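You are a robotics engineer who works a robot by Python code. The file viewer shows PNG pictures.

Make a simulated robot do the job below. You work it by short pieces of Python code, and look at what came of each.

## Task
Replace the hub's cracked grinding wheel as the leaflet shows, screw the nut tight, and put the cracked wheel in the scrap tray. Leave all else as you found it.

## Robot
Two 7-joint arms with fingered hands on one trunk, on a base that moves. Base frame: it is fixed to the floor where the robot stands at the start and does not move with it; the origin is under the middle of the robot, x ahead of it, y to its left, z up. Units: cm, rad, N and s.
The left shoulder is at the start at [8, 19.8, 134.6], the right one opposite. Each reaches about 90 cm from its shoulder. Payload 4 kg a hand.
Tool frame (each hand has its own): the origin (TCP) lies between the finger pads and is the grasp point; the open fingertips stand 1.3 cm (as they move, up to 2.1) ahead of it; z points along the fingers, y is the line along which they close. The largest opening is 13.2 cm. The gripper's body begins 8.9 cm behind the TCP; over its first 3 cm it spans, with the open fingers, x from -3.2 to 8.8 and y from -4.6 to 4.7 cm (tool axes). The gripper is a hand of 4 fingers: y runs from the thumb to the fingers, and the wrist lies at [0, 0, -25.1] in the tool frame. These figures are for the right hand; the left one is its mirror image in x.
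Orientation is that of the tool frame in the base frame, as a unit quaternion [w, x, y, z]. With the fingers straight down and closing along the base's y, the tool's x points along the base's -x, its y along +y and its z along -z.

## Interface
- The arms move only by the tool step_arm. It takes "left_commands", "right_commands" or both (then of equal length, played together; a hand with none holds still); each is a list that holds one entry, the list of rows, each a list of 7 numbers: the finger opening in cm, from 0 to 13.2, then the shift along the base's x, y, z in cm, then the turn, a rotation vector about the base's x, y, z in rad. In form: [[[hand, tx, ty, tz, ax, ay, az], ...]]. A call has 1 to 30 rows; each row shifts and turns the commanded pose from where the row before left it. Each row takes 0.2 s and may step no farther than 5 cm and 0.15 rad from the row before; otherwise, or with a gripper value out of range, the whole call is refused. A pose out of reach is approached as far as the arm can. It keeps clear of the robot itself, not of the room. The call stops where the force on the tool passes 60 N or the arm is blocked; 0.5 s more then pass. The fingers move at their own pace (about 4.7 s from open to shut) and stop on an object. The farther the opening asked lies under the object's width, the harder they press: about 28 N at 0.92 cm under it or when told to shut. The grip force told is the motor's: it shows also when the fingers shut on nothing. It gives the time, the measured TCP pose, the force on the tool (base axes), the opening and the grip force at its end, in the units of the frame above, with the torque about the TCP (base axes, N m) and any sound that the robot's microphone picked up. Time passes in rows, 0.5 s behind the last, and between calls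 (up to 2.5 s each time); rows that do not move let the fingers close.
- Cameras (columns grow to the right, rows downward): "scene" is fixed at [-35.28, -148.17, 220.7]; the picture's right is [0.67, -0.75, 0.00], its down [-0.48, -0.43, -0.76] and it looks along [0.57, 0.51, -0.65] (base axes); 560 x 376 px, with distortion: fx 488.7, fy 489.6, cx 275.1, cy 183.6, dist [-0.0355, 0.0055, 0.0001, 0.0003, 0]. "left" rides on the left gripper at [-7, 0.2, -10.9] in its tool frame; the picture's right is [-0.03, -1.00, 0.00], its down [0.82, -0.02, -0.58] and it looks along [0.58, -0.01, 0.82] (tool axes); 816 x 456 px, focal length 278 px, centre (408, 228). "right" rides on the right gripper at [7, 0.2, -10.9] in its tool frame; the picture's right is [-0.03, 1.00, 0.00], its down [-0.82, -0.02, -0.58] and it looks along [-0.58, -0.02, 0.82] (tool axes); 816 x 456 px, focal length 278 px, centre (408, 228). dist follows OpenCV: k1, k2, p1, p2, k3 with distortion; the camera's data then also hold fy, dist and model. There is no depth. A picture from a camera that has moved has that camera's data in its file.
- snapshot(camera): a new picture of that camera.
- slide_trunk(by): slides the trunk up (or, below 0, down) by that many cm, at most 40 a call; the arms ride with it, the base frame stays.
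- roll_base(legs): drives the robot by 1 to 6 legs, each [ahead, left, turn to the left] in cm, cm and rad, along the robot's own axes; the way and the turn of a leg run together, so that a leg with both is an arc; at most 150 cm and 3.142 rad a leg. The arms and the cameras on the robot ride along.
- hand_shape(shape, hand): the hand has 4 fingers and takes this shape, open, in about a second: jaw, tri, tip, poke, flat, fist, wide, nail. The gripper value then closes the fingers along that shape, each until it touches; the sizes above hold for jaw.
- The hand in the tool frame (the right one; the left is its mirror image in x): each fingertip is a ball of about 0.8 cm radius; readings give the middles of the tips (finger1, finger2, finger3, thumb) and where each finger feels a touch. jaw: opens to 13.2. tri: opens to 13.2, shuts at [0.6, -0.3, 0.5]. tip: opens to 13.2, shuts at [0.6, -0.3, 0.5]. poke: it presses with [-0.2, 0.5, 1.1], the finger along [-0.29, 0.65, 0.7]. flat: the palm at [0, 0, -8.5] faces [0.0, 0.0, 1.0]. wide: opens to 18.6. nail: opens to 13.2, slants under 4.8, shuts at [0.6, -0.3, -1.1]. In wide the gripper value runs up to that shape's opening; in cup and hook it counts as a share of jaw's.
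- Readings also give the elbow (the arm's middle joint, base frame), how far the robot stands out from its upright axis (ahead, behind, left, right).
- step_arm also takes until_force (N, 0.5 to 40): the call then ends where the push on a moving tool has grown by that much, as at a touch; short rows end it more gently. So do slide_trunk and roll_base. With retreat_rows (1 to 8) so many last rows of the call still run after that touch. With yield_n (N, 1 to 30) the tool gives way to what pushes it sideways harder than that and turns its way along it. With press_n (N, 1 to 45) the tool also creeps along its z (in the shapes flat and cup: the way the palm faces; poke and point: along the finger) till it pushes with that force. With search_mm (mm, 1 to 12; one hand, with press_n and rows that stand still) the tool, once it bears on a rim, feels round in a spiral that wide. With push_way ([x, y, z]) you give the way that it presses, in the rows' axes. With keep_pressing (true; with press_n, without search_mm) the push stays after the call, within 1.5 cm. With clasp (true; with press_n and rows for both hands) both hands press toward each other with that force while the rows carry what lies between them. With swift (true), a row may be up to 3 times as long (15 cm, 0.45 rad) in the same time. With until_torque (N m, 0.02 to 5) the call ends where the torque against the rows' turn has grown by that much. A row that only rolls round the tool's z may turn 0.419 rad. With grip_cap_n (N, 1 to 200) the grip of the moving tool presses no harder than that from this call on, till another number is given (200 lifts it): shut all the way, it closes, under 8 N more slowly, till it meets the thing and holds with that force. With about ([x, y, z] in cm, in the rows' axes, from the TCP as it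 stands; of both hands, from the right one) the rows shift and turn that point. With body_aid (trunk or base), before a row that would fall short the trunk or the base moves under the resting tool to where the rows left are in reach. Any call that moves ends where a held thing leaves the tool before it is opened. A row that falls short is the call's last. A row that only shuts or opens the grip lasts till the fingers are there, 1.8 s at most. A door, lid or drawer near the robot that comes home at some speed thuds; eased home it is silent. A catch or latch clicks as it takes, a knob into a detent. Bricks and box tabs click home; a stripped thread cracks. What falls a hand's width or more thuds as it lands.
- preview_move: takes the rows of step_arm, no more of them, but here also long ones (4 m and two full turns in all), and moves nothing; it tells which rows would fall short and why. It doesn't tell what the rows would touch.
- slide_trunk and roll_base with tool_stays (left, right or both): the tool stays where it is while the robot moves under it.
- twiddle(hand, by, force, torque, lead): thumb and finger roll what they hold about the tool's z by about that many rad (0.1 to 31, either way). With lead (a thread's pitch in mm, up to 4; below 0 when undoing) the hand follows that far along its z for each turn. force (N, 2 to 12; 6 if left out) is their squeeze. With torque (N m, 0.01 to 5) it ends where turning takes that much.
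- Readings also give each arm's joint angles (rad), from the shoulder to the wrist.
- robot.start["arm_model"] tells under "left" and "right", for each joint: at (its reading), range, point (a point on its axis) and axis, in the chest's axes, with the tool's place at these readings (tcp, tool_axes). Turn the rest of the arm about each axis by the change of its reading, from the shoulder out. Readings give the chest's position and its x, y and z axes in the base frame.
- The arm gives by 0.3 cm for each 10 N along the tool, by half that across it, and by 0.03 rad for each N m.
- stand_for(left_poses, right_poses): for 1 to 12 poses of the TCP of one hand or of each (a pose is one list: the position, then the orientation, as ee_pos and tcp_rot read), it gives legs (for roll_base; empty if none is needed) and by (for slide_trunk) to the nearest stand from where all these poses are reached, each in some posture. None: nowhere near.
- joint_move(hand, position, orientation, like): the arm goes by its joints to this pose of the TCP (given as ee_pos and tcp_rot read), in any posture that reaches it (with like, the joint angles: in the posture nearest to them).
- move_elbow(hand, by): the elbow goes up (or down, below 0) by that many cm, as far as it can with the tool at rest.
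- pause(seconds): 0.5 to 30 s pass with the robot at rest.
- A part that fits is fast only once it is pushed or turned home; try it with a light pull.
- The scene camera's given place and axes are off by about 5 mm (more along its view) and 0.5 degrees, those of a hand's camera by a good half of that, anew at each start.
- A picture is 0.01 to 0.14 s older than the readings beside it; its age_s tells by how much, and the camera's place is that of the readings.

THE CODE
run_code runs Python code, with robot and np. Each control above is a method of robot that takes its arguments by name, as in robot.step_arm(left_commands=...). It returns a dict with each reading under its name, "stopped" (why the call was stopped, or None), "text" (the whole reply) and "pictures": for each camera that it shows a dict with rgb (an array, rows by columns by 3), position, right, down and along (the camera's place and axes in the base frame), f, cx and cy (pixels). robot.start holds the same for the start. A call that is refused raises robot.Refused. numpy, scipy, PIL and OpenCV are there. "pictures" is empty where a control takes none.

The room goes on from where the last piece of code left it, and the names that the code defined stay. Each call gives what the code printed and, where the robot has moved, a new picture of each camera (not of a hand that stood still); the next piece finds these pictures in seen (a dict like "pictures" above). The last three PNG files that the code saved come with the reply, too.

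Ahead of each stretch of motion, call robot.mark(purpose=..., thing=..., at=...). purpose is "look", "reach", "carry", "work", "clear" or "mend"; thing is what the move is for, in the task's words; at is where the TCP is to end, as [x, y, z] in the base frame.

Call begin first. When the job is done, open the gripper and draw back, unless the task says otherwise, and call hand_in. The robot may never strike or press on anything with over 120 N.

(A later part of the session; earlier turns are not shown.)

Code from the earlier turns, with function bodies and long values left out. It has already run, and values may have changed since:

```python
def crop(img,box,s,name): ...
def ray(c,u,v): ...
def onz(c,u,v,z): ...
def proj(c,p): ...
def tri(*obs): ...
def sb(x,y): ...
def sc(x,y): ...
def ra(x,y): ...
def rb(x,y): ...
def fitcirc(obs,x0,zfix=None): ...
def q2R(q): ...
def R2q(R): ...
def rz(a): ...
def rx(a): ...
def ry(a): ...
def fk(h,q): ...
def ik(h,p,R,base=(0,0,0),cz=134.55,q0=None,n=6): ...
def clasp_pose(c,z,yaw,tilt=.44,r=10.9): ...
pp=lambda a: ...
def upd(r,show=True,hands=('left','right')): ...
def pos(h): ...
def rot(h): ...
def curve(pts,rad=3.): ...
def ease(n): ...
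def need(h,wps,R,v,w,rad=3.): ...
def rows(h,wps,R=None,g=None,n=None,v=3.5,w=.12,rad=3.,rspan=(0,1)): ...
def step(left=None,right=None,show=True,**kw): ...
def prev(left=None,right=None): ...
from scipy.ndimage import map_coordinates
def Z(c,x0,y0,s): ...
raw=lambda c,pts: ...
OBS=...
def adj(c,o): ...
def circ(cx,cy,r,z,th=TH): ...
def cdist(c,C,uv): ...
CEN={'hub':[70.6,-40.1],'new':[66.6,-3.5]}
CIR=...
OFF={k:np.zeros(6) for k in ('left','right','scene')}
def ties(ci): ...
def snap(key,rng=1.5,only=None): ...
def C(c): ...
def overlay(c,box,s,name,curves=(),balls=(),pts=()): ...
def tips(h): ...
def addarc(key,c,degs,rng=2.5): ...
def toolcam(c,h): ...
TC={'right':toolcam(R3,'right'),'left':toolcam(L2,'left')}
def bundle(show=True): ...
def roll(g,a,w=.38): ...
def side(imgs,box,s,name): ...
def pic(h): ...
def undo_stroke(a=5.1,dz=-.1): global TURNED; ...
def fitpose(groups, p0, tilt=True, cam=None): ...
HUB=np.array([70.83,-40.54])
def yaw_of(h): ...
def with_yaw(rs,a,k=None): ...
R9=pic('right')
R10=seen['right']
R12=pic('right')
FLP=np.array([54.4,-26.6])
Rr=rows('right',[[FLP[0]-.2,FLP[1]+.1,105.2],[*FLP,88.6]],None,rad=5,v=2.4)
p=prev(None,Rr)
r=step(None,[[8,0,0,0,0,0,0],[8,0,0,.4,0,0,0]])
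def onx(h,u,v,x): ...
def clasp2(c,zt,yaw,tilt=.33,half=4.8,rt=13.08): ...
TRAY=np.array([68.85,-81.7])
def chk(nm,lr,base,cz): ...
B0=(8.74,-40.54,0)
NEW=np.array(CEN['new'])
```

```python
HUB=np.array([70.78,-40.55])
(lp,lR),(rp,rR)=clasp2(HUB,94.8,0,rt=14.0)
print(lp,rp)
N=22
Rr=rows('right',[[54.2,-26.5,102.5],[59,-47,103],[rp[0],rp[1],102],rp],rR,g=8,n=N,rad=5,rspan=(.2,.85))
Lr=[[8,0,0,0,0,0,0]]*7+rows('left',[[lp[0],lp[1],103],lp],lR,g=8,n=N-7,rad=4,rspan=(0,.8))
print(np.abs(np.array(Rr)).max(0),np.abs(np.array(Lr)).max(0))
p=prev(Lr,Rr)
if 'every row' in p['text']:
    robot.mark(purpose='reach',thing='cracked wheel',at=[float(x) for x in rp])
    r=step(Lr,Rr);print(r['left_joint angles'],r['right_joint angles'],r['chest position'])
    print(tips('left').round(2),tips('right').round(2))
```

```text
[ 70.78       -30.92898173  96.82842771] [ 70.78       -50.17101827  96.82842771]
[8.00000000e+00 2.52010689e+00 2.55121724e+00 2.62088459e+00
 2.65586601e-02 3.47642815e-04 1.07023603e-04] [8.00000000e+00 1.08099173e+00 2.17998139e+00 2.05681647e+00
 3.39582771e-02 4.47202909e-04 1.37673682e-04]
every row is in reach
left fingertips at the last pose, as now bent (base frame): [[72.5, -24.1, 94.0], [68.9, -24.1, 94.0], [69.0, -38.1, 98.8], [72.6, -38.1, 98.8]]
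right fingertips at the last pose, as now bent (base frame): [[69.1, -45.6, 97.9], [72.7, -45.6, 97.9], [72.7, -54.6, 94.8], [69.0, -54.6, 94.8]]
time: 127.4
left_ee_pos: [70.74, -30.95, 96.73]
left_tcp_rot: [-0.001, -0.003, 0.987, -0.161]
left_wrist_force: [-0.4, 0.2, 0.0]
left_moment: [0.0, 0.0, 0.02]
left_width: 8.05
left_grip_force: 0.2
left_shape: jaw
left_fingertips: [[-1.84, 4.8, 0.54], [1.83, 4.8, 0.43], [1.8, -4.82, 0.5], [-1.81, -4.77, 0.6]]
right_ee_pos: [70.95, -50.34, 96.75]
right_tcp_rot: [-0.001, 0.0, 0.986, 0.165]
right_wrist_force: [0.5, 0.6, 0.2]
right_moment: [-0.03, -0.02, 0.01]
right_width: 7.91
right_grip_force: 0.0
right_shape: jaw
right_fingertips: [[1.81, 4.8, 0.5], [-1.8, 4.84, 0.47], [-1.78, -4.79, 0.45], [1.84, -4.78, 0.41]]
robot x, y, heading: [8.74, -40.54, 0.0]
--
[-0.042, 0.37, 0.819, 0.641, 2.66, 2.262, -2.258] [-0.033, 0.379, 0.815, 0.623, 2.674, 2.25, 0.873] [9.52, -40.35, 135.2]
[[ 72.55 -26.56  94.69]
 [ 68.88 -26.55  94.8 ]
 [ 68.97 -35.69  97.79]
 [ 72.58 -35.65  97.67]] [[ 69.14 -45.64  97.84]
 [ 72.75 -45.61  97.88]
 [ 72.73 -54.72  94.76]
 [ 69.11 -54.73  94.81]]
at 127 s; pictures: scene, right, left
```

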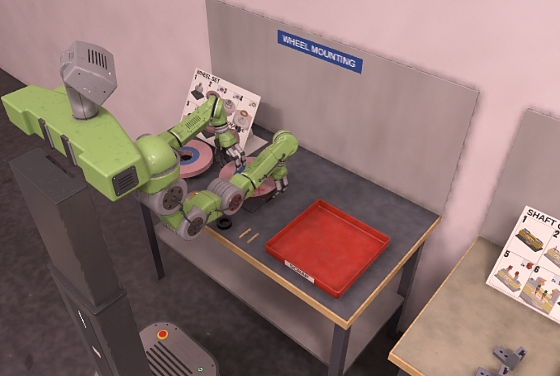

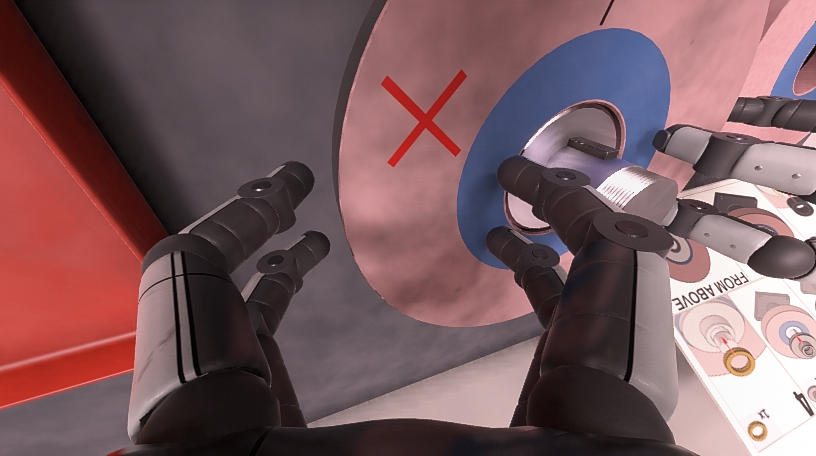

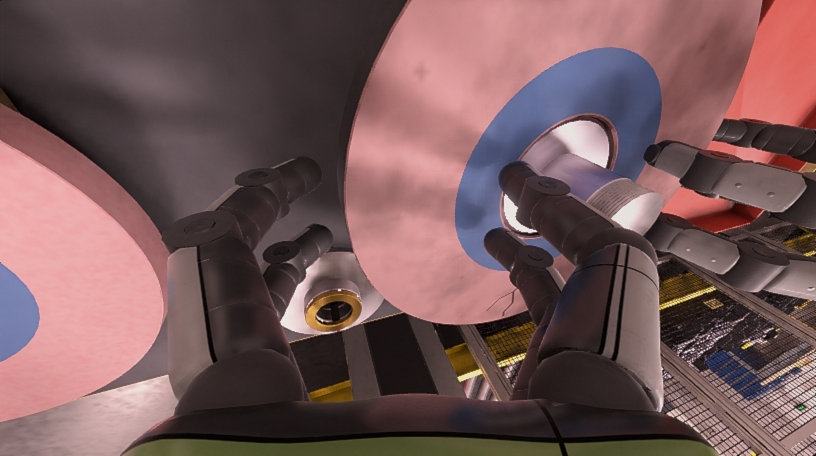

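```python
R14,L14=seen['right'],seen['left'];R14['cam']='right';L14['cam']='left'
def blue_edge(c,cen,z,rad=6.8,step_=8,rng=9):
    a=C(c);im=c['rgb'].astype(float);f=(im[...,2]-im[...,0])/(im.sum(2)+10);out=[]
    for t in np.radians(np.arange(0,360,step_)):
        p0,p1=proj(a,[[cen[0]+r_*np.cos(t),cen[1]+r_*np.sin(t),z] for r_ in (rad,rad+.1)])
        tg=proj(a,[[cen[0]+rad*np.cos(t+.01),cen[1]+rad*np.sin(t+.01),z]])[0]-p0;n=np.array([-tg[1],tg[0]]);n/=np.linalg.norm(n);n*=np.sign(n@(p1-p0))
        if not(rng<p0[0]<816-rng and rng<p0[1]<456-rng): continue
        s=np.arange(-rng,rng,.25);pr=map_coordinates(f,[p0[1]+s*n[1],p0[0]+s*n[0]],order=1);br=map_coordinates(im.sum(2),[p0[1]+s*n[1],p0[0]+s*n[0]],order=1)
        for i in range(10,len(s)-11):
            if pr[i]>0>=pr[i+1] and pr[i-10]>.07 and pr[i+10]<-.07 and br[i+10]>230:
                q=p0+n*(s[i]+.25*pr[i]/(pr[i]-pr[i+1]));out.append((c,q[0],q[1]));break
    return out
for c in (R14,L14):
    e=blue_edge(c,HUB,96.2);print(len(e),fitpose([(6.8,0,e)],[*HUB,96.2],False),fitpose([(6.8,0,e)],[*HUB,96.2]),c['position'])
for c in (R9,R10,R14,L14):
    OBS[('hub','blot')]+=blue_edge(c,HUB,96.2,step_=20)
for c in (R14,L14):
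    sg=1 if c is L14 else -1
    addarc(('hub','wtop'),c,(np.array([85,100,120,140,160,175]) if sg>0 else np.array([265,280,300,320,340,355])),4)
bundle()
overlay(R14,(320,0,720,340),3.3,'a.png',[circ(*CEN['hub'],*CIR[k]) for k in ('wtop','wbot','blot')]+[circ(*CEN['hub'],3.85,96.15),circ(*CEN['hub'],1.75,100.8)])
overlay(L14,(320,0,720,340),3.3,'b.png',[circ(*CEN['hub'],*CIR[k]) for k in ('wtop','wbot','blot')]+[circ(*CEN['hub'],3.85,96.15),circ(*CEN['hub'],1.75,100.8)])
```

```text
31 (array([ 70.857, -40.497,  96.309,   0.   ,   0.   ]), np.float64(0.17)) (array([ 7.0861e+01, -4.0494e+01,  9.6294e+01,  2.0000e-03,  4.0000e-03]), np.float64(0.07)) [ 64.02 -53.67 107.19]
32 (array([ 70.755, -40.564,  95.931,   0.   ,   0.   ]), np.float64(0.27)) (array([ 7.0757e+01, -4.0546e+01,  9.5927e+01,  2.0000e-03, -7.0000e-03]), np.float64(0.08)) [ 77.69 -27.33 107.04]
rms 0.98
{'hub': [70.8, -40.53], 'new': [66.62, -3.98]}
{'wtop': [12.49, 96.11], 'wbot': [12.53, 93.75], 'blot': [6.78, 96.17], 'ftop': [6.18, 96.92], 'btop': [2.78, 98.48], 'bbot': [2.77, 96.95], 'washb': [2.73, 98.78], 'nbot': [2.89, 99.33], 'ntop': [2.9, 100.97], 'nhole': [1.81, 100.96], 'ntop_': [12.51, 90.3], 'nbot_': [12.5, 87.8], 'nblot': [6.79, 90.31], 'nblin': [4.03, 90.32]}
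{'plateFLtop': [63.34, -33.07, 86.09], 'plateFLbot': [63.27, -33.04, 85.16], 'plateFRtop': [63.41, -48.0, 86.14], 'plateFRbot': [63.4, -47.99, 85.2], 'corner': [47.06, 23.58, 85.0], 'trayfar': [85.3, -97.77, 88.98], 'trayFL': [52.5, -65.53, 89.14], 'trayFR': [52.51, -98.14, 88.76]}
{'left': [-0.221, -0.068, -0.291, 0.001, 0.003, 0.003], 'right': [0.144, -0.089, 0.115, 0.002, 0.002, 0.004], 'scene': [0.034, -0.014, 0.015, -0.002, 0.003, -0.002]}
[[-0.01, 0.02, -0.004, -0.0, 0.0, 0.001], [0.029, -0.003, -0.046, 0.0, -0.001, 0.0], [-0.002, -0.01, -0.007, 0.001, -0.0, -0.002], [0.034, -0.0, -0.05, -0.0, 0.001, -0.0], [-0.053, -0.07, -0.071, 0.0, 0.001, 0.001], [0.035, -0.013, -0.027, 0.001, 0.0, 0.001], [-0.08, -0.06, 0.034, -0.0, -0.0, 0.0], [0.001, -0.027, 0.058, 0.001, -0.0, -0.0], [-0.019, -0.004, -0.095, 0.001, -0.001, -0.0], [-0.023, -0.084, 0.026, 0.0, -0.001, -0.001], [0.046, 0.049, -0.087, -0.001, 0.001, 0.0], [-0.026, 0.095, 0.046, -0.001, -0.001, -0.0], [-0.043, -0.022, 0.047, 0.0, -0.001, -0.0]]
at 127 s; pictures: a.png, b.png
```

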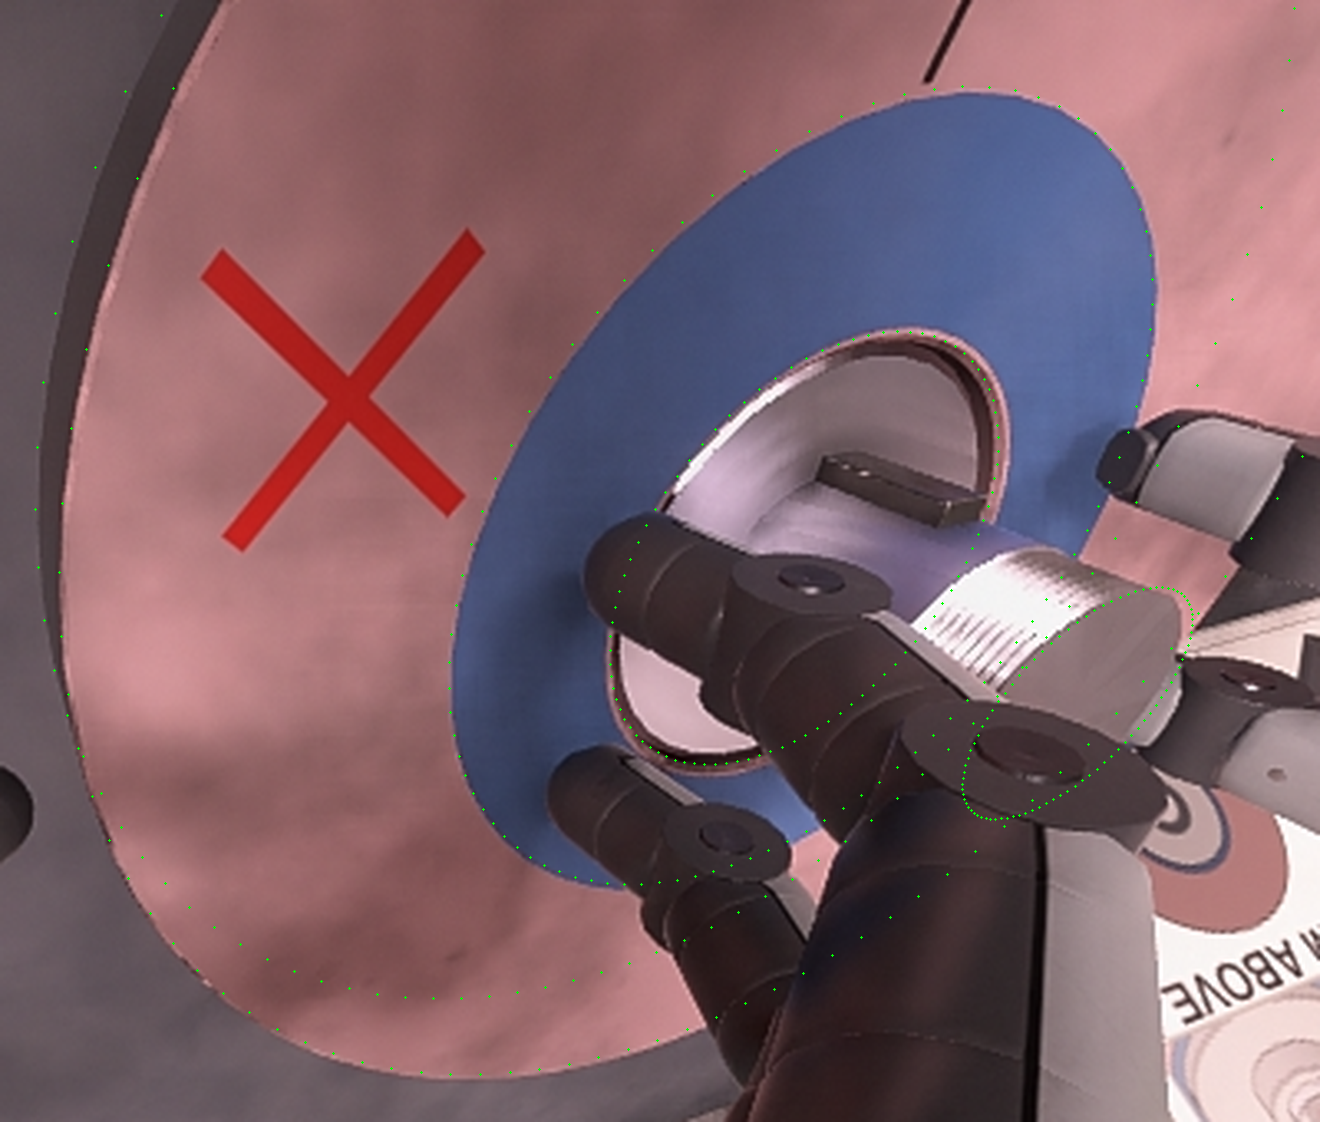

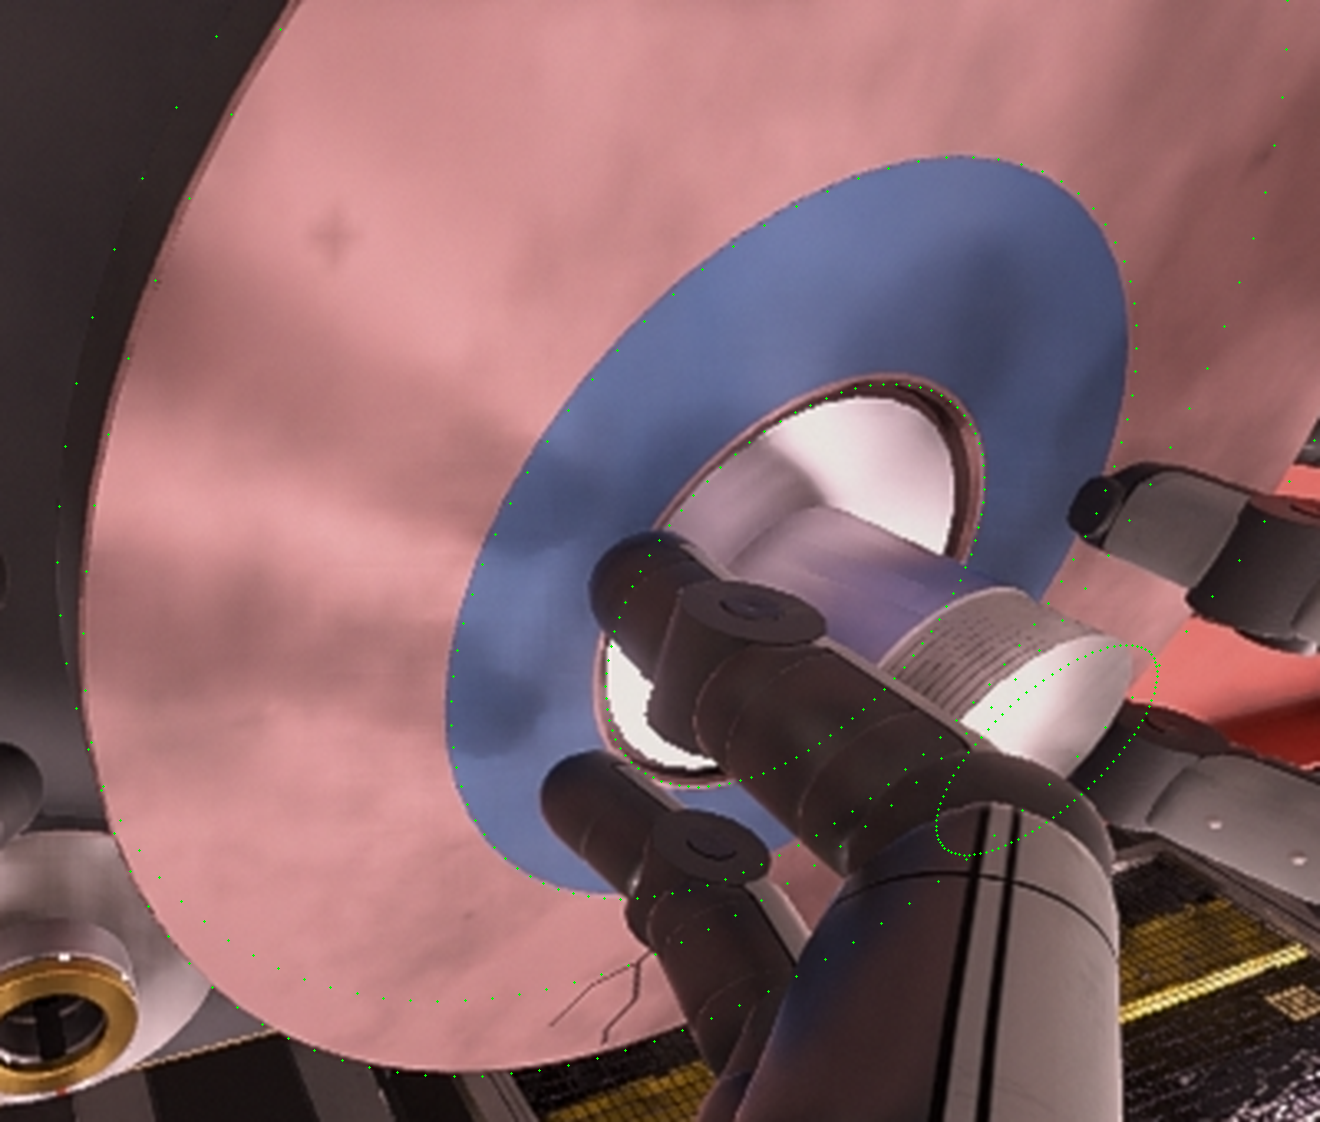

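```python
r=step([[8,0,-.5,0,0,0,0],[8,0,-.45,0,0,0,0]],[[8,0,.55,0,0,0,0],[8,0,.5,0,0,0,0]],show=False)
print(r['left_wrist_force'],r['right_wrist_force'],r['left_ee_pos'],r['right_ee_pos'])
def mid(): return [float(x) for x in (pos('left')-pos('right'))/2]
Zr=[[8,0,0,0,0,0,0]]*6
r=step(Zr,Zr,clasp=True,press_n=25,about=mid())
```

```text
[0.7, 0.1, 0.8] [-0.5, -1.7, -0.7] [70.81, -31.95, 96.93] [71.0, -49.27, 96.78]
time: 129.9
left_ee_pos: [70.79, -32.74, 96.89]
left_tcp_rot: [-0.001, -0.006, 0.989, -0.151]
left_wrist_force: [-1.1, 20.7, -0.1]
left_mean force: [-0.61, 12.84, 1.18]
left_moment: [0.47, 0.02, 0.0]
left_width: 8.77
left_grip_force: 0.0
left_shape: jaw
left_fingertips: [[-1.78, 5.64, 0.38], [1.84, 5.64, 0.4], [1.8, -4.82, 0.5], [-1.81, -4.77, 0.6]]
left_touch: [[-1.85, 5.08, 0.55], [1.78, 5.13, 0.62], -, -]
right_ee_pos: [71.13, -47.99, 96.89]
right_tcp_rot: [0.001, 0.003, 0.988, 0.153]
right_wrist_force: [-2.7, -19.1, 2.3]
right_mean force: [-1.51, -13.28, 1.39]
right_moment: [-0.54, 0.01, -0.02]
right_width: 7.87
right_grip_force: 1.4
right_shape: jaw
right_fingertips: [[1.71, 3.96, 0.49], [-1.71, 4.02, 0.46], [-1.8, -5.81, 0.41], [1.93, -5.73, 0.41]]
right_touch: [-, -, [-1.82, -5.33, 0.65], [1.8, -5.32, 0.54]]
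robot x, y, heading: [8.74, -40.54, 0.0]
--
at 130 s; pictures: scene, right, left
```

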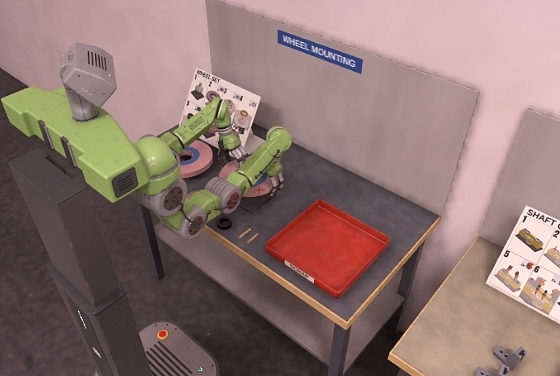

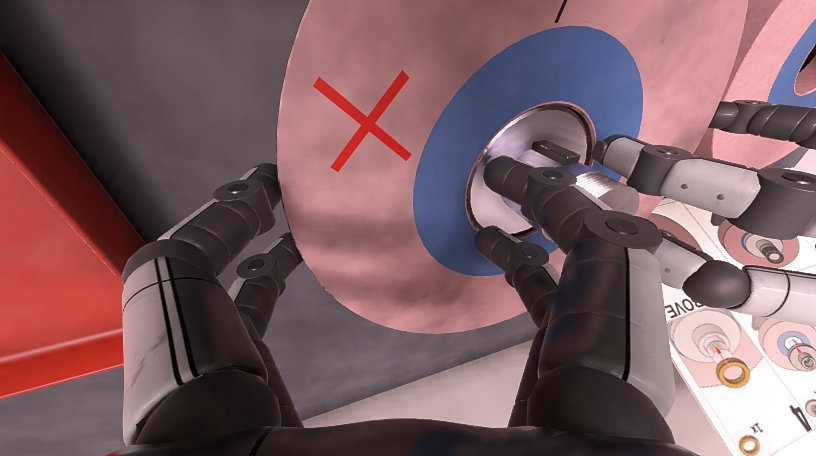

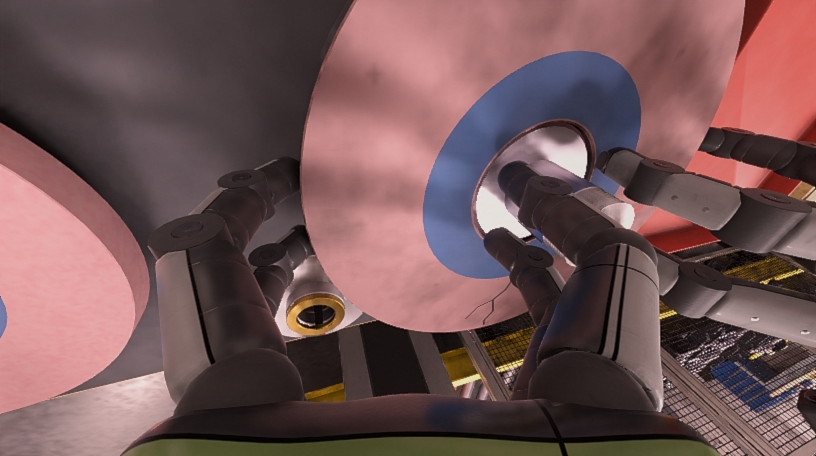

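```python
R15,L15=seen['right'],seen['left'];R15['cam']='right';L15['cam']='left'
def wheelpose(c,p0):
    e=blue_edge(c,p0[:2],p0[2],rng=22,step_=6);a=fitpose([(6.785,0,e)],p0)
    e=blue_edge(c,a[0][:2],a[0][2],rng=12,step_=5);a=fitpose([(6.785,0,e)],a[0][:3]);return a[0],a[1],len(e)
np.set_printoptions(suppress=True)
print(wheelpose(R15,[*HUB,96.2]),wheelpose(L15,[*HUB,96.2]),R15['position'],L15['position'])
robot.mark(purpose='carry',thing='cracked wheel',at=[73.6,-87.4,88.5])
U=[[8,0,0,0,0,0,0]]*3+[[8,0,0,.15,0,0,0]]*9+[[8,0,0,0,0,0,0]]*2
r=step(U,U,clasp=True,press_n=26,about=mid())
a,b=pic('right'),pic('left')
print(wheelpose(a,[*HUB,96.9]),wheelpose(b,[*HUB,96.9]),a['position'],b['position'])
```

```text
(array([ 70.801, -40.544,  96.268,   0.002,   0.003]), np.float64(0.1), 53) (array([ 70.869, -40.438,  96.021,   0.002,  -0.005]), np.float64(0.09), 52) [ 63.99 -51.11 107.41] [ 77.82 -29.29 107.21]
time: 133.6
left_ee_pos: [70.84, -32.15, 97.36]
left_tcp_rot: [-0.002, -0.008, 0.988, -0.154]
left_wrist_force: [-1.1, 33.3, -12.2]
left_mean force: [-0.93, 33.7, -13.93]
left_moment: [0.19, -0.02, 0.02]
left_width: 8.18
left_grip_force: 0.1
left_shape: jaw
left_fingertips: [[-1.68, 4.9, 0.45], [1.8, 4.88, 0.66], [1.8, -4.82, 0.5], [-1.81, -4.77, 0.6]]
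left_touch: [[-1.78, 4.42, 0.69], [1.78, 4.52, 0.75], -, -]
right_ee_pos: [71.0, -47.78, 97.54]
right_tcp_rot: [-0.002, 0.0, 0.987, 0.161]
right_wrist_force: [-0.7, -18.4, -10.0]
right_mean force: [-1.69, -19.85, -11.62]
right_moment: [0.12, -0.01, 0.05]
right_width: 8.28
right_grip_force: 8.2
right_shape: jaw
right_fingertips: [[1.85, 4.22, 0.45], [-1.8, 4.2, 0.45], [-1.83, -6.2, 0.48], [1.88, -6.2, 0.3]]
right_touch: [-, -, [-1.73, -5.62, 0.52], [1.78, -5.68, 0.47]]
robot x, y, heading: [8.74, -40.54, 0.002]
--
(array([ 70.835, -40.541,  96.3  ,   0.024,   0.002]), np.float64(0.1), 53) (array([ 70.861, -40.553,  96.24 ,   0.026,  -0.005]), np.float64(0.08), 52) [ 64.07 -51.01 107.92] [ 77.94 -28.7  107.68]
at 134 s; pictures: scene, right, left
```

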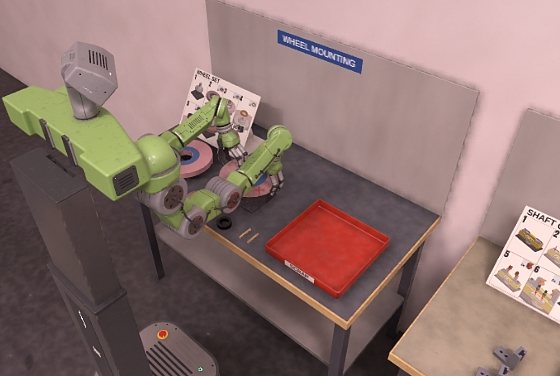

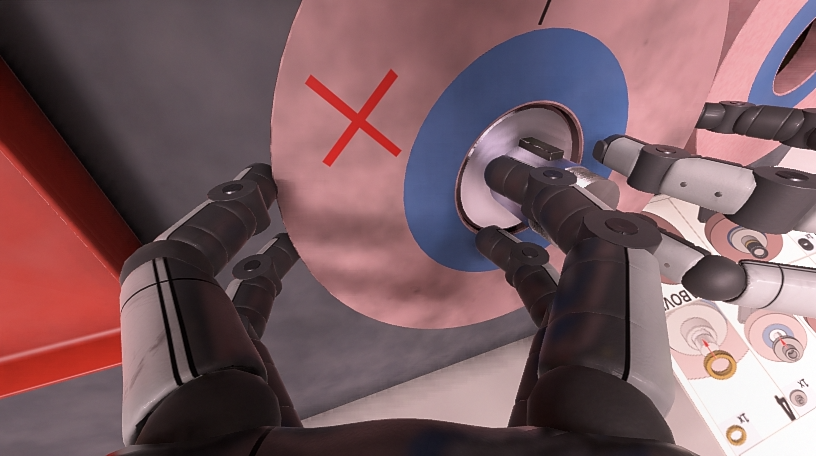

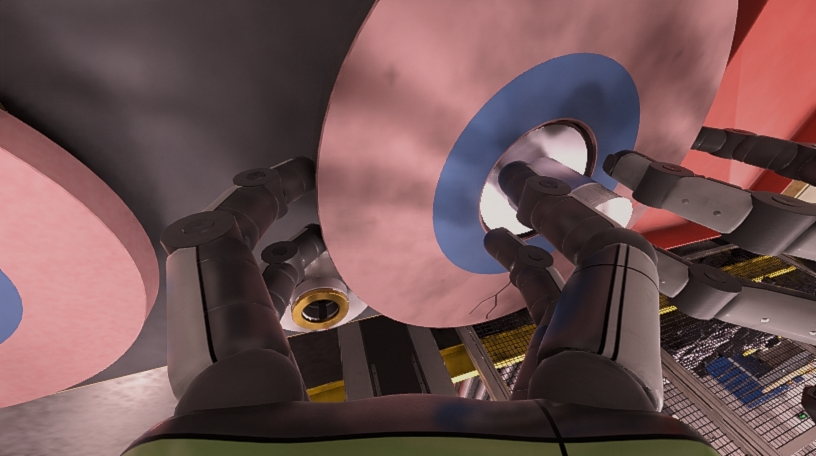

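```python
robot.mark(purpose='mend',thing='cracked wheel',at=[70.8,-49.0,95.7])
Lr=[[8,0,.15,-.5,0,0,0],[8,0,.3,-.5,0,0,0],[8,0,.6,-.2,0,0,0],[8,0,.6,0,0,0,0]]
Rr=[[8,0,-.15,-.5,0,0,0],[8,0,-.6,-.5,0,0,0],[8,-.1,-1.0,-.2,0,0,0],[8,-.1,-.8,0,0,0,0]]
r=step(Lr,Rr)
print(tips('left').round(2),tips('right').round(2))
```

```text
time: 135.5
left_ee_pos: [70.79, -31.07, 96.51]
left_tcp_rot: [-0.001, -0.004, 0.988, -0.154]
left_wrist_force: [0.3, 7.2, -3.7]
left_moment: [0.05, -0.01, -0.07]
left_width: 7.32
left_grip_force: 0.0
left_shape: jaw
left_fingertips: [[-1.82, 3.78, 0.56], [1.83, 3.82, 0.61], [1.8, -4.82, 0.5], [-1.81, -4.77, 0.6]]
left_touch: [[-1.73, 3.24, 0.61], [1.79, 3.19, 0.83], -, -]
right_ee_pos: [70.71, -50.06, 96.83]
right_tcp_rot: [0.0, 0.0, 0.986, 0.164]
right_wrist_force: [1.0, -0.1, -0.2]
right_moment: [-0.04, 0.02, 0.02]
right_width: 7.98
right_grip_force: 0.2
right_shape: jaw
right_fingertips: [[1.74, 4.73, 0.47], [-1.84, 4.81, 0.49], [-1.78, -4.79, 0.51], [1.77, -4.78, 0.5]]
robot x, y, heading: [8.74, -40.57, 0.0]
stopped in row 4 (right hand): the held thing left the tool; the commanded pose is now the measured one
--
[[ 72.58 -27.63  94.82]
 [ 68.93 -27.63  94.77]
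 [ 69.03 -35.83  97.51]
 [ 72.64 -35.78  97.38]] [[ 68.97 -45.43  97.92]
 [ 72.55 -45.35  97.92]
 [ 72.49 -54.43  94.8 ]
 [ 68.94 -54.42  94.81]]
at 136 s; pictures: scene, right, left
```

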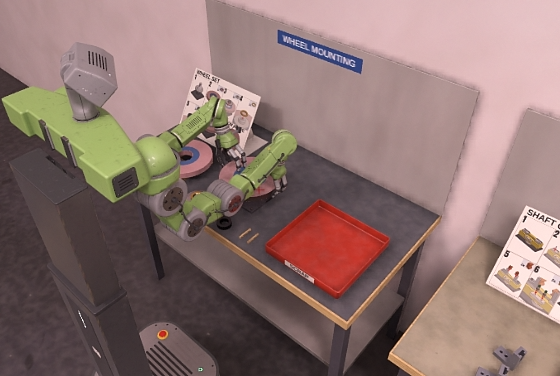

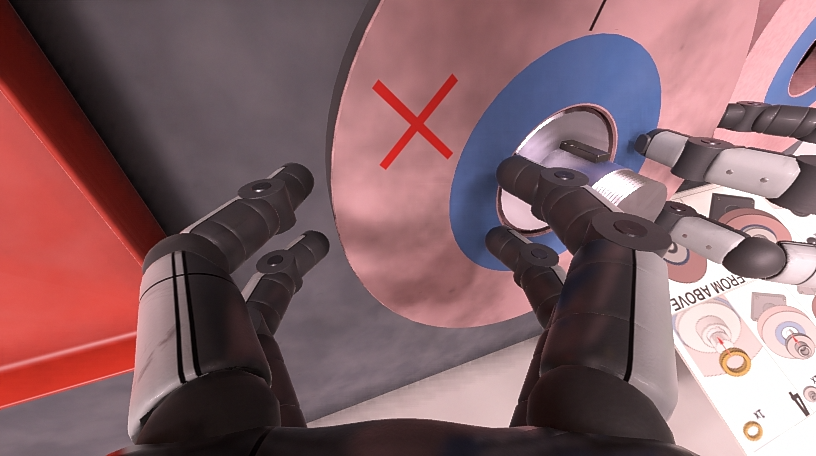

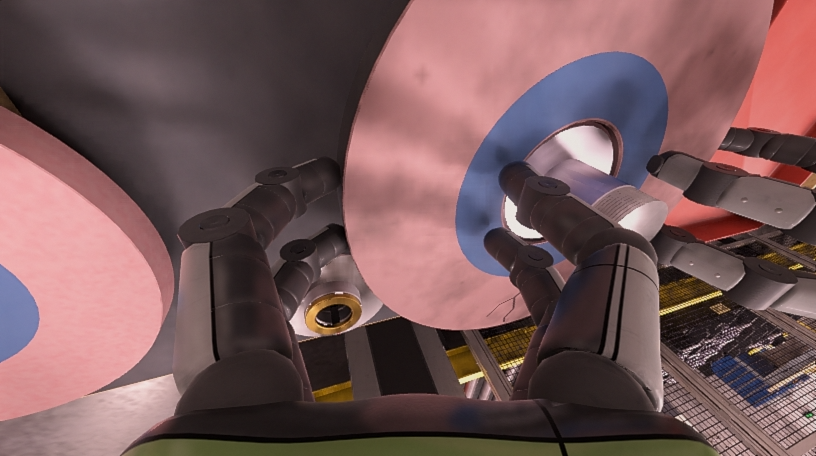

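```python
def pose_rows(h,poses,g):
    out=[];p,R=pos(h),rot(h)
    for i,(p1,R1) in enumerate(poses):
        gi=g[i] if hasattr(g,'__len__') else g
        out.append([float(gi)]+[float(x) for x in np.array(p1)-p]+[float(x) for x in (R1*R.inv()).as_rotvec()]);p,R=np.array(p1),R1
    return out
seq=[(13.9,94.6,.35),(14.1,94.2,.41),(14.1,93.7,.48),(14.0,93.1,.54),(13.6,92.8,.56),(13.0,92.75,.56),(12.6,92.75,.56),(12.35,92.75,.56)]
ps=[clasp2(HUB,z,0,t,4.8,rt) for rt,z,t in seq]
Lr=pose_rows('left',[p[0] for p in ps],8);Rr=pose_rows('right',[p[1] for p in ps],8)
p=prev(Lr,Rr)
B0=(8.74,-40.54,0)
chk('hubup',clasp2(HUB,103,0,.56,4.8,12),B0,135)
for B in ((13,-76,0),(14,-79,0)):
    for cz in (135,130,126):
        chk('tray',clasp2(TRAY,86.3,.7,.56,4.8,12),B,cz);chk('trayup',clasp2(TRAY,101,.7,.56,4.8,12),B,cz)
if 'every row' in p['text']:
    robot.mark(purpose='mend',thing='cracked wheel',at=[float(x) for x in ps[-1][1][0]])
    r=step(Lr,Rr);print(tips('left').round(2),tips('right').round(2))
```

```text
every row is in reach
left fingertips at the last pose, as now bent (base frame): [[72.6, -29.2, 93.5], [69.0, -29.3, 93.4], [69.0, -36.6, 98.1], [72.6, -36.6, 98.0]]
right fingertips at the last pose, as now bent (base frame): [[69.0, -44.7, 98.0], [72.6, -44.7, 98.0], [72.6, -52.8, 92.9], [69.0, -52.8, 92.8]]
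hubup (8.74, -40.54, 0) 135 0.0 [ 0.03  0.6   0.42  1.06  2.61  2.71 -2.46] 0.0 [0.04 0.6  0.42 1.07 2.61 2.71 0.67]
tray (13, -76, 0) 135 0.12 [-0.27  0.17 -0.21  2.03  2.86  1.84 -1.13] 1.07 [ 0.04  1.19 -0.21  0.33  2.86  2.04  0.12]
trayup (13, -76, 0) 135 0.0 [-0.26  0.06  0.41  1.93  2.51  2.47 -1.38] 0.0 [ 0.04  0.97  0.43  0.25  2.44  2.7  -0.2 ]
tray (13, -76, 0) 130 0.0 [-0.26 -0.03  0.28  1.86  2.79  2.01 -1.18] 0.03 [ 0.04  1.26 -0.21  0.33  2.77  2.2   0.05]
trayup (13, -76, 0) 130 0.0 [-0.26  0.12  0.51  1.91  2.25  2.8  -1.61] 0.0 [ 0.04  1.03  0.59  0.04  2.42  2.73 -0.22]
tray (13, -76, 0) 126 0.0 [-0.26  0.    0.32  1.91  2.69  2.19 -1.24] 0.0 [ 0.04  1.03  0.1   0.45  2.55  2.55 -0.11]
trayup (13, -76, 0) 126 0.0 [-0.26 -0.    0.91  1.66  2.19  2.86 -1.66] 0.66 [ 0.04  1.13  0.55  0.03  2.31  2.86 -0.32]
tray (14, -79, 0) 135 0.29 [-0.19  0.13 -0.21  2.08  2.86  1.89 -1.21] 0.48 [-0.01  1.16 -0.21  0.38  2.86  2.07  0.15]
trayup (14, -79, 0) 135 0.0 [-0.18  0.02  0.42  1.99  2.49  2.55 -1.49] 0.0 [-0.01  0.87  0.55  0.27  2.44  2.73 -0.16]
tray (14, -79, 0) 130 0.0 [-0.18 -0.08  0.29  1.92  2.8   2.05 -1.26] 0.0 [-0.01  1.    0.02  0.51  2.67  2.41  0.02]
trayup (14, -79, 0) 130 0.0 [-0.18  0.02  0.63  1.89  2.24  2.86 -1.71] 0.0 [-0.01  0.93  0.71  0.05  2.42  2.76 -0.18]
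tray (14, -79, 0) 126 0.0 [-0.18 -0.04  0.33  1.97  2.69  2.24 -1.33] 0.0 [-0.01  0.91  0.23  0.5   2.53  2.62 -0.09]
trayup (14, -79, 0) 126 0.0 [-0.18 -0.13  1.05  1.63  2.24  2.86 -1.71] 0.84 [-0.01  0.99  0.73  0.03  2.34  2.86 -0.25]
time: 137.9
left_ee_pos: [70.83, -32.31, 95.81]
left_tcp_rot: [0.001, 0.001, 0.961, -0.275]
left_wrist_force: [-1.0, 3.1, -1.3]
left_moment: [0.01, 0.0, 0.03]
left_width: 8.22
left_grip_force: 0.1
left_shape: jaw
left_fingertips: [[-1.83, 5.1, 0.46], [1.7, 4.99, 0.54], [1.8, -4.82, 0.5], [-1.81, -4.77, 0.6]]
left_touch: [[-1.76, 4.47, -0.17], [1.87, 4.45, -0.15], -, -]
right_ee_pos: [70.9, -49.15, 95.82]
right_tcp_rot: [0.0, 0.0, 0.961, 0.276]
right_wrist_force: [0.0, -1.6, -1.2]
right_moment: [0.0, -0.04, 0.03]
right_width: 8.09
right_grip_force: 0.1
right_shape: jaw
right_fingertips: [[1.74, 4.73, 0.47], [-1.84, 4.81, 0.49], [-1.82, -4.88, 0.54], [1.91, -4.95, 0.49]]
right_touch: [-, -, -, [1.75, -4.39, -0.22]]
robot x, y, heading: [8.74, -40.54, 0.0]
--
[[ 72.67 -28.23  92.73]
 [ 69.14 -28.36  92.71]
 [ 69.02 -36.66  97.93]
 [ 72.63 -36.68  97.83]] [[ 69.16 -44.89  97.93]
 [ 72.74 -44.81  97.96]
 [ 72.72 -53.    92.77]
 [ 68.99 -53.09  92.78]]
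at 138 s; pictures: scene, right, left
```

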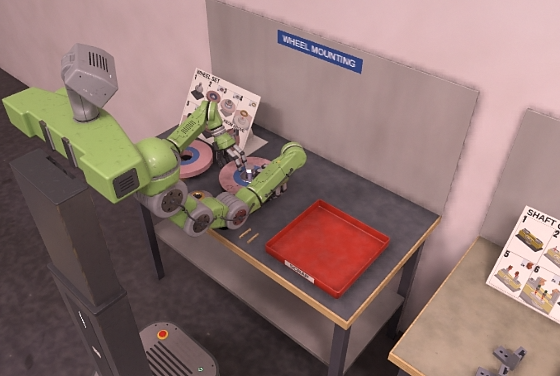

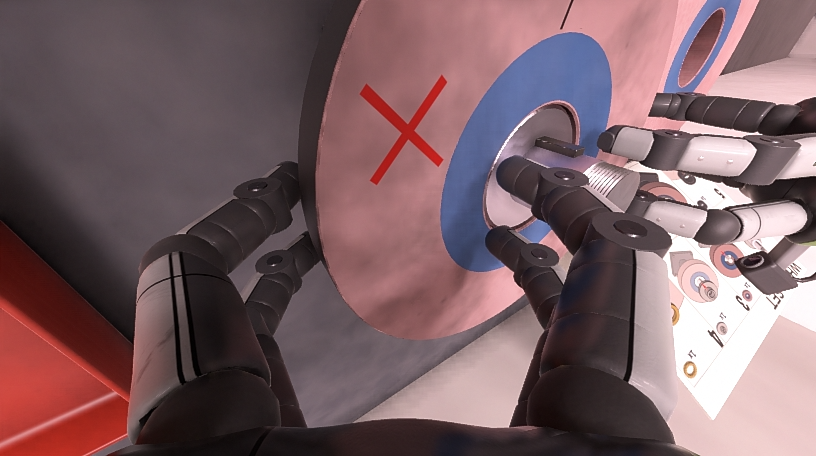

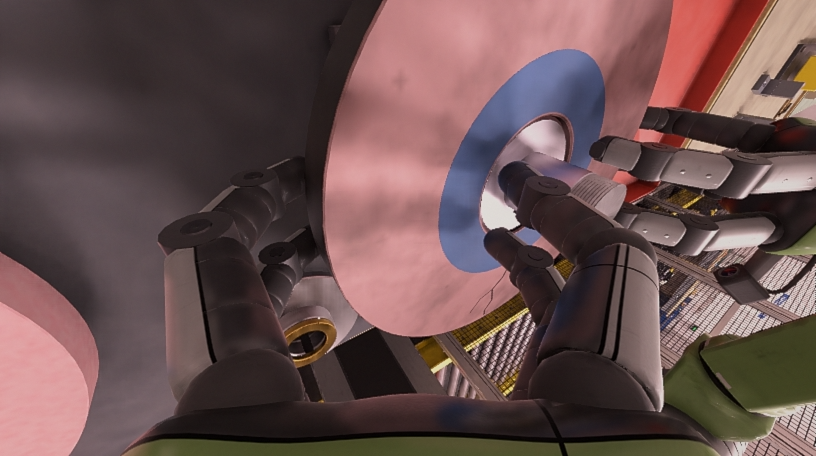

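```python
def wp_now(p0):
    a,b=pic('right'),pic('left');wa,wb=wheelpose(a,p0),wheelpose(b,p0);print('R',wa,'\nL',wb);return a,b,(wa[0]+wb[0])/2
_=wp_now([*HUB,96.2])
robot.mark(purpose='carry',thing='cracked wheel',at=[73.6,-87.4,89.5])
n=8
Lr=[[8,0,-.35/n,.6/n,0,0,0]]*n+[[8,0,0,.15,0,0,0]]*4
Rr=[[8,-.03/n,1.25/n,1.15/n,0,0,0]]*n+[[8,0,0,.15,0,0,0]]*4
r=step(Lr,Rr)
a,b,w=wp_now([*HUB,96.6])
```

```text
R (array([ 70.896, -40.471,  96.148,   0.001,   0.003]), np.float64(0.11), 54) 
L (array([ 70.785, -40.45 ,  96.028,   0.002,  -0.006]), np.float64(0.11), 54)
time: 140.8
left_ee_pos: [70.75, -32.33, 96.56]
left_tcp_rot: [-0.001, -0.003, 0.961, -0.277]
left_wrist_force: [-0.2, 12.8, -14.1]
left_moment: [-0.25, -0.03, -0.03]
left_width: 8.22
left_grip_force: 0.0
left_shape: jaw
left_fingertips: [[-1.83, 5.1, 0.46], [1.7, 4.99, 0.54], [1.8, -4.82, 0.5], [-1.81, -4.77, 0.6]]
left_touch: [[-1.75, 4.7, -0.2], [1.78, 4.77, -0.17], -, -]
right_ee_pos: [70.9, -48.66, 96.75]
right_tcp_rot: [-0.002, 0.002, 0.962, 0.274]
right_wrist_force: [-0.9, -24.4, -14.6]
right_moment: [0.1, -0.06, 0.19]
right_width: 8.14
right_grip_force: 0.1
right_shape: jaw
right_fingertips: [[1.74, 4.73, 0.47], [-1.84, 4.81, 0.49], [-1.82, -4.88, 0.54], [1.8, -5.13, 0.51]]
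right_touch: [-, -, [-1.85, -4.56, -0.22], [1.8, -4.65, -0.39]]
robot x, y, heading: [8.74, -40.55, 0.0]
--
R (array([ 70.798, -40.454,  96.875,  -0.011,  -0.002]), np.float64(0.11), 54) 
L (array([ 70.788, -40.428,  96.649,  -0.008,  -0.01 ]), np.float64(0.09), 54)
at 141 s; pictures: scene, right, left
```

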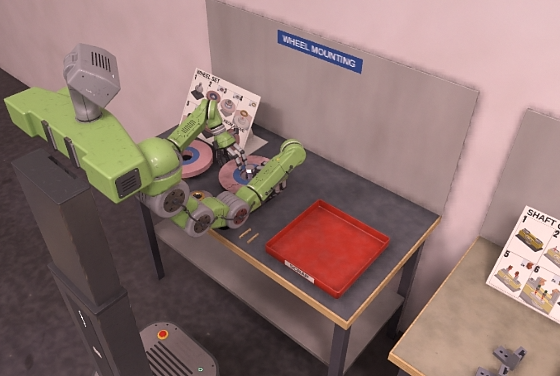

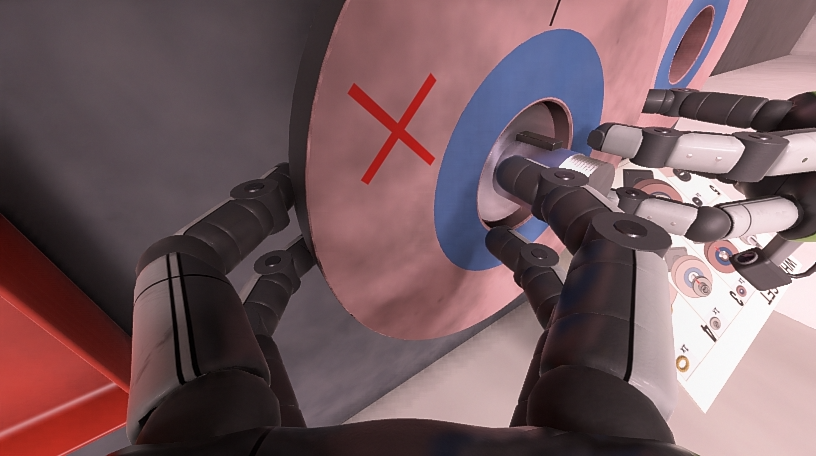

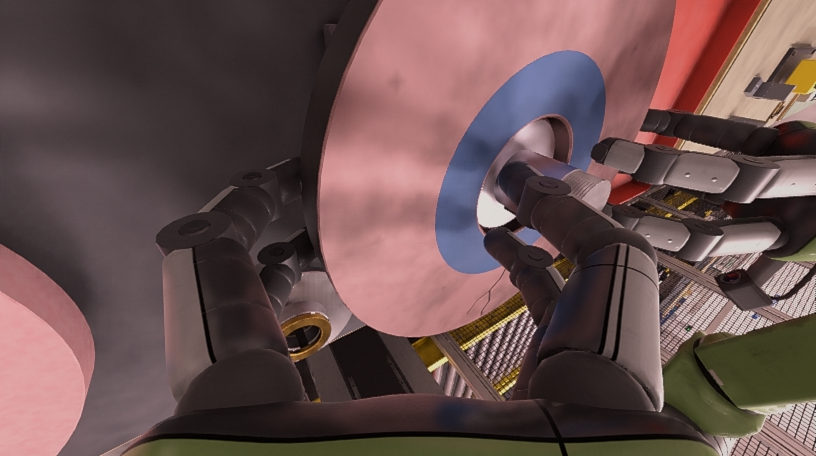

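```python
dz=[.3,.45,.5,.5,.6,.8,1,1.2,1.2,1.2,1,.6,.3];print(sum(dz))
Lr=[[8,0,-.15,.1,0,0,0]]+[[8,0,0,d,0,0,0] for d in dz]
Rr=[[8,-.05,-.22,0,0,0,0]]+[[8,0,0,d,0,0,0] for d in dz]
p=prev(Lr,Rr)
if 'every row' in p['text']:
    r=step(Lr,Rr);print(r['left_joint angles'],r['right_joint angles'],r['chest position'])
    a,b,w=wp_now([*HUB,106.4])
```

```text
9.649999999999999
every row is in reach
left fingertips at the last pose, as now bent (base frame): [[72.6, -28.7, 103.9], [69.0, -28.7, 103.9], [69.0, -37.0, 109.1], [72.6, -37.1, 109.0]]
right fingertips at the last pose, as now bent (base frame): [[69.0, -43.6, 109.4], [72.6, -43.6, 109.4], [72.6, -51.8, 104.2], [69.0, -52.0, 104.1]]
time: 144.1
left_ee_pos: [71.14, -32.01, 106.28]
left_tcp_rot: [0.0, -0.004, 0.961, -0.275]
left_wrist_force: [0.9, 18.0, -12.3]
left_moment: [-0.13, -0.01, 0.01]
left_width: 7.96
left_grip_force: 0.1
left_shape: jaw
left_fingertips: [[-1.78, 4.62, 0.51], [1.75, 4.64, 0.58], [1.8, -4.82, 0.5], [-1.81, -4.77, 0.6]]
left_touch: [[-1.79, 4.54, -0.38], [1.75, 4.58, -0.5], -, -]
right_ee_pos: [70.97, -48.55, 106.56]
right_tcp_rot: [-0.002, 0.0, 0.961, 0.275]
right_wrist_force: [-1.0, -17.9, -12.3]
right_moment: [0.08, -0.02, 0.2]
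right_width: 8.01
right_grip_force: 0.0
right_shape: jaw
right_fingertips: [[1.74, 4.73, 0.47], [-1.84, 4.81, 0.49], [-1.82, -4.88, 0.54], [1.79, -4.91, 0.59]]
right_touch: [-, -, [-1.78, -4.54, -0.09], [1.86, -4.52, -0.29]]
robot x, y, heading: [8.74, -40.54, 0.0]
--
[0.037, 0.538, 0.557, 1.012, 2.581, 2.749, -2.484] [0.031, 0.532, 0.592, 0.977, 2.576, 2.752, 0.649] [9.75, -40.34, 134.43]
R (array([ 71.088, -40.1  , 107.005,  -0.004,   0.041]), np.float64(0.09), 54) 
L (array([ 71.088, -40.052, 106.668,  -0.003,   0.033]), np.float64(0.1), 59)
at 144 s; pictures: scene, right, left
```

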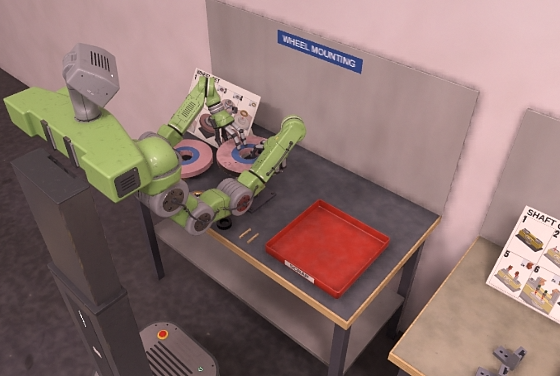

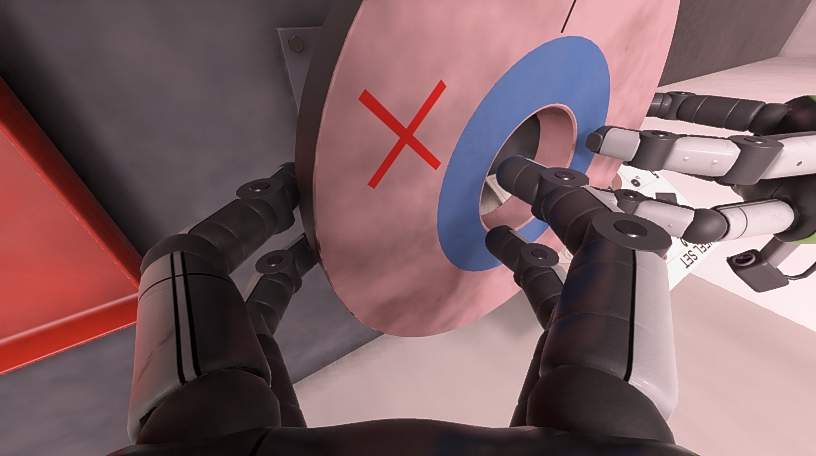

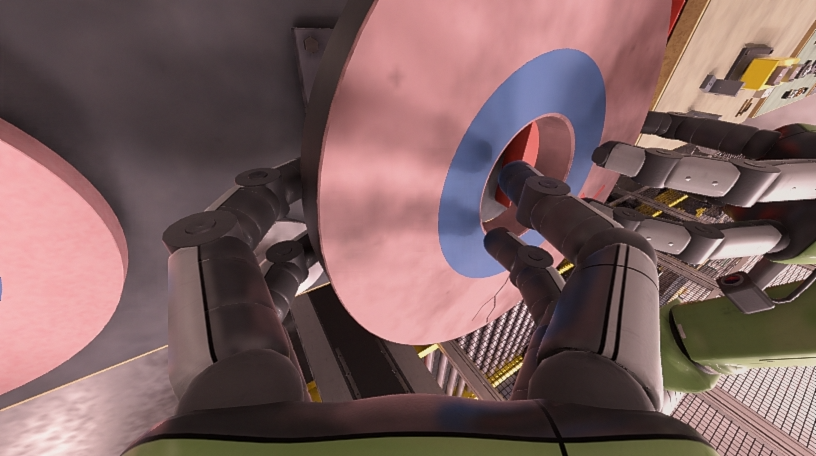

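```python
r=upd(robot.pause(seconds=1.0),False);print(r['left_mean force'],r['right_mean force'])
a,b,w2=wp_now(w[:3])
if abs(w2[4]-w[4])<.01 and abs(w2[2]-w[2])<.2:
    robot.mark(purpose='carry',thing='cracked wheel',at=[74.2,-88.0,89.3])
    r=upd(robot.roll_base(legs=[[5.0,-38.5,0]]))
    m=(pos('left')+pos('right'))/2
    a,b,w=wp_now(m+[0,.15,.4])
```

```text
[1.44, 18.48, -12.28] [-0.98, -18.25, -11.62]
R (array([ 71.09 , -40.059, 107.001,  -0.008,   0.051]), np.float64(0.1), 54) 
L (array([ 71.086, -40.018, 106.66 ,  -0.006,   0.044]), np.float64(0.1), 58)
at 145 s; pictures: scene
```

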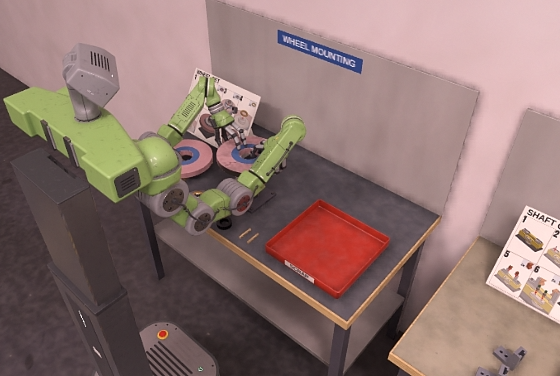

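```python
for i in range(4):
    r=upd(robot.pause(seconds=1.0),False);print(r['time'],r['left_mean force'],r['right_mean force'],r['left_moment'],r['right_moment'])
    print(r['left_fingertips'][:2],r['left_touch'],r['right_fingertips'][2:],r['right_touch'])
    a,b,w2=wp_now(w2[:3])
    if abs(w2[4])>.09: break
```

```text
146.1 [1.41, 17.63, -12.25] [-1.27, -17.58, -11.92] [-0.17, 0.0, 0.05] [0.1, 0.01, 0.17]
[[-1.77, 4.84, 0.54], [1.82, 4.8, 0.48]] [[-1.78, 4.7, -0.35], [1.83, 4.68, -0.58], None, None] [[-1.74, -4.76, 0.54], [1.97, -4.72, 0.48]] [None, None, [-1.82, -4.5, -0.12], [1.77, -4.44, -0.3]]
R (array([ 71.058, -40.008, 107.028,  -0.009,   0.041]), np.float64(0.1), 54) 
L (array([ 71.245, -39.871, 106.646,  -0.007,   0.035]), np.float64(0.09), 57)
147.1 [1.44, 17.72, -12.37] [-1.38, -17.37, -11.82] [-0.2, 0.08, 0.04] [0.07, -0.08, 0.15]
[[-1.74, 4.9, 0.49], [1.77, 4.92, 0.63]] [[-1.8, 4.77, -0.41], [1.87, 4.81, -0.44], None, None] [[-1.82, -4.76, 0.59], [1.97, -4.72, 0.48]] [None, None, [-1.78, -4.33, -0.16], [1.78, -4.48, -0.29]]
R (array([ 71.056, -39.992, 106.993,  -0.01 ,   0.041]), np.float64(0.11), 55) 
L (array([ 71.244, -39.85 , 106.618,  -0.009,   0.037]), np.float64(0.09), 57)
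148.2 [1.33, 17.23, -12.35] [-1.21, -17.32, -11.78] [-0.16, 0.01, 0.08] [0.13, -0.01, 0.18]
[[-1.74, 4.9, 0.49], [1.85, 4.75, 0.48]] [[-1.8, 4.82, -0.42], [1.82, 4.62, -0.61], None, None] [[-1.8, -4.83, 0.49], [1.97, -4.72, 0.48]] [None, None, [-1.81, -4.51, -0.05], [1.77, -4.51, -0.32]]
R (array([ 71.079, -40.018, 107.052,  -0.006,   0.053]), np.float64(0.09), 54) 
L (array([ 71.273, -39.875, 106.665,  -0.004,   0.046]), np.float64(0.1), 57)
149.2 [1.51, 17.09, -12.17] [-1.7, -16.91, -11.68] [-0.16, 0.02, 0.06] [0.12, -0.04, 0.15]
[[-1.84, 4.76, 0.52], [1.85, 4.75, 0.48]] [[-1.82, 4.77, -0.5], [1.77, 4.7, -0.62], None, None] [[-1.8, -4.83, 0.49], [1.72, -4.74, 0.47]] [None, None, [-1.8, -4.48, -0.15], [1.85, -4.38, -0.31]]
R (array([ 71.07 , -40.022, 107.038,  -0.005,   0.045]), np.float64(0.09), 54) 
L (array([ 71.257, -39.885, 106.662,  -0.003,   0.038]), np.float64(0.09), 57)
at 149 s; pictures: scene
```

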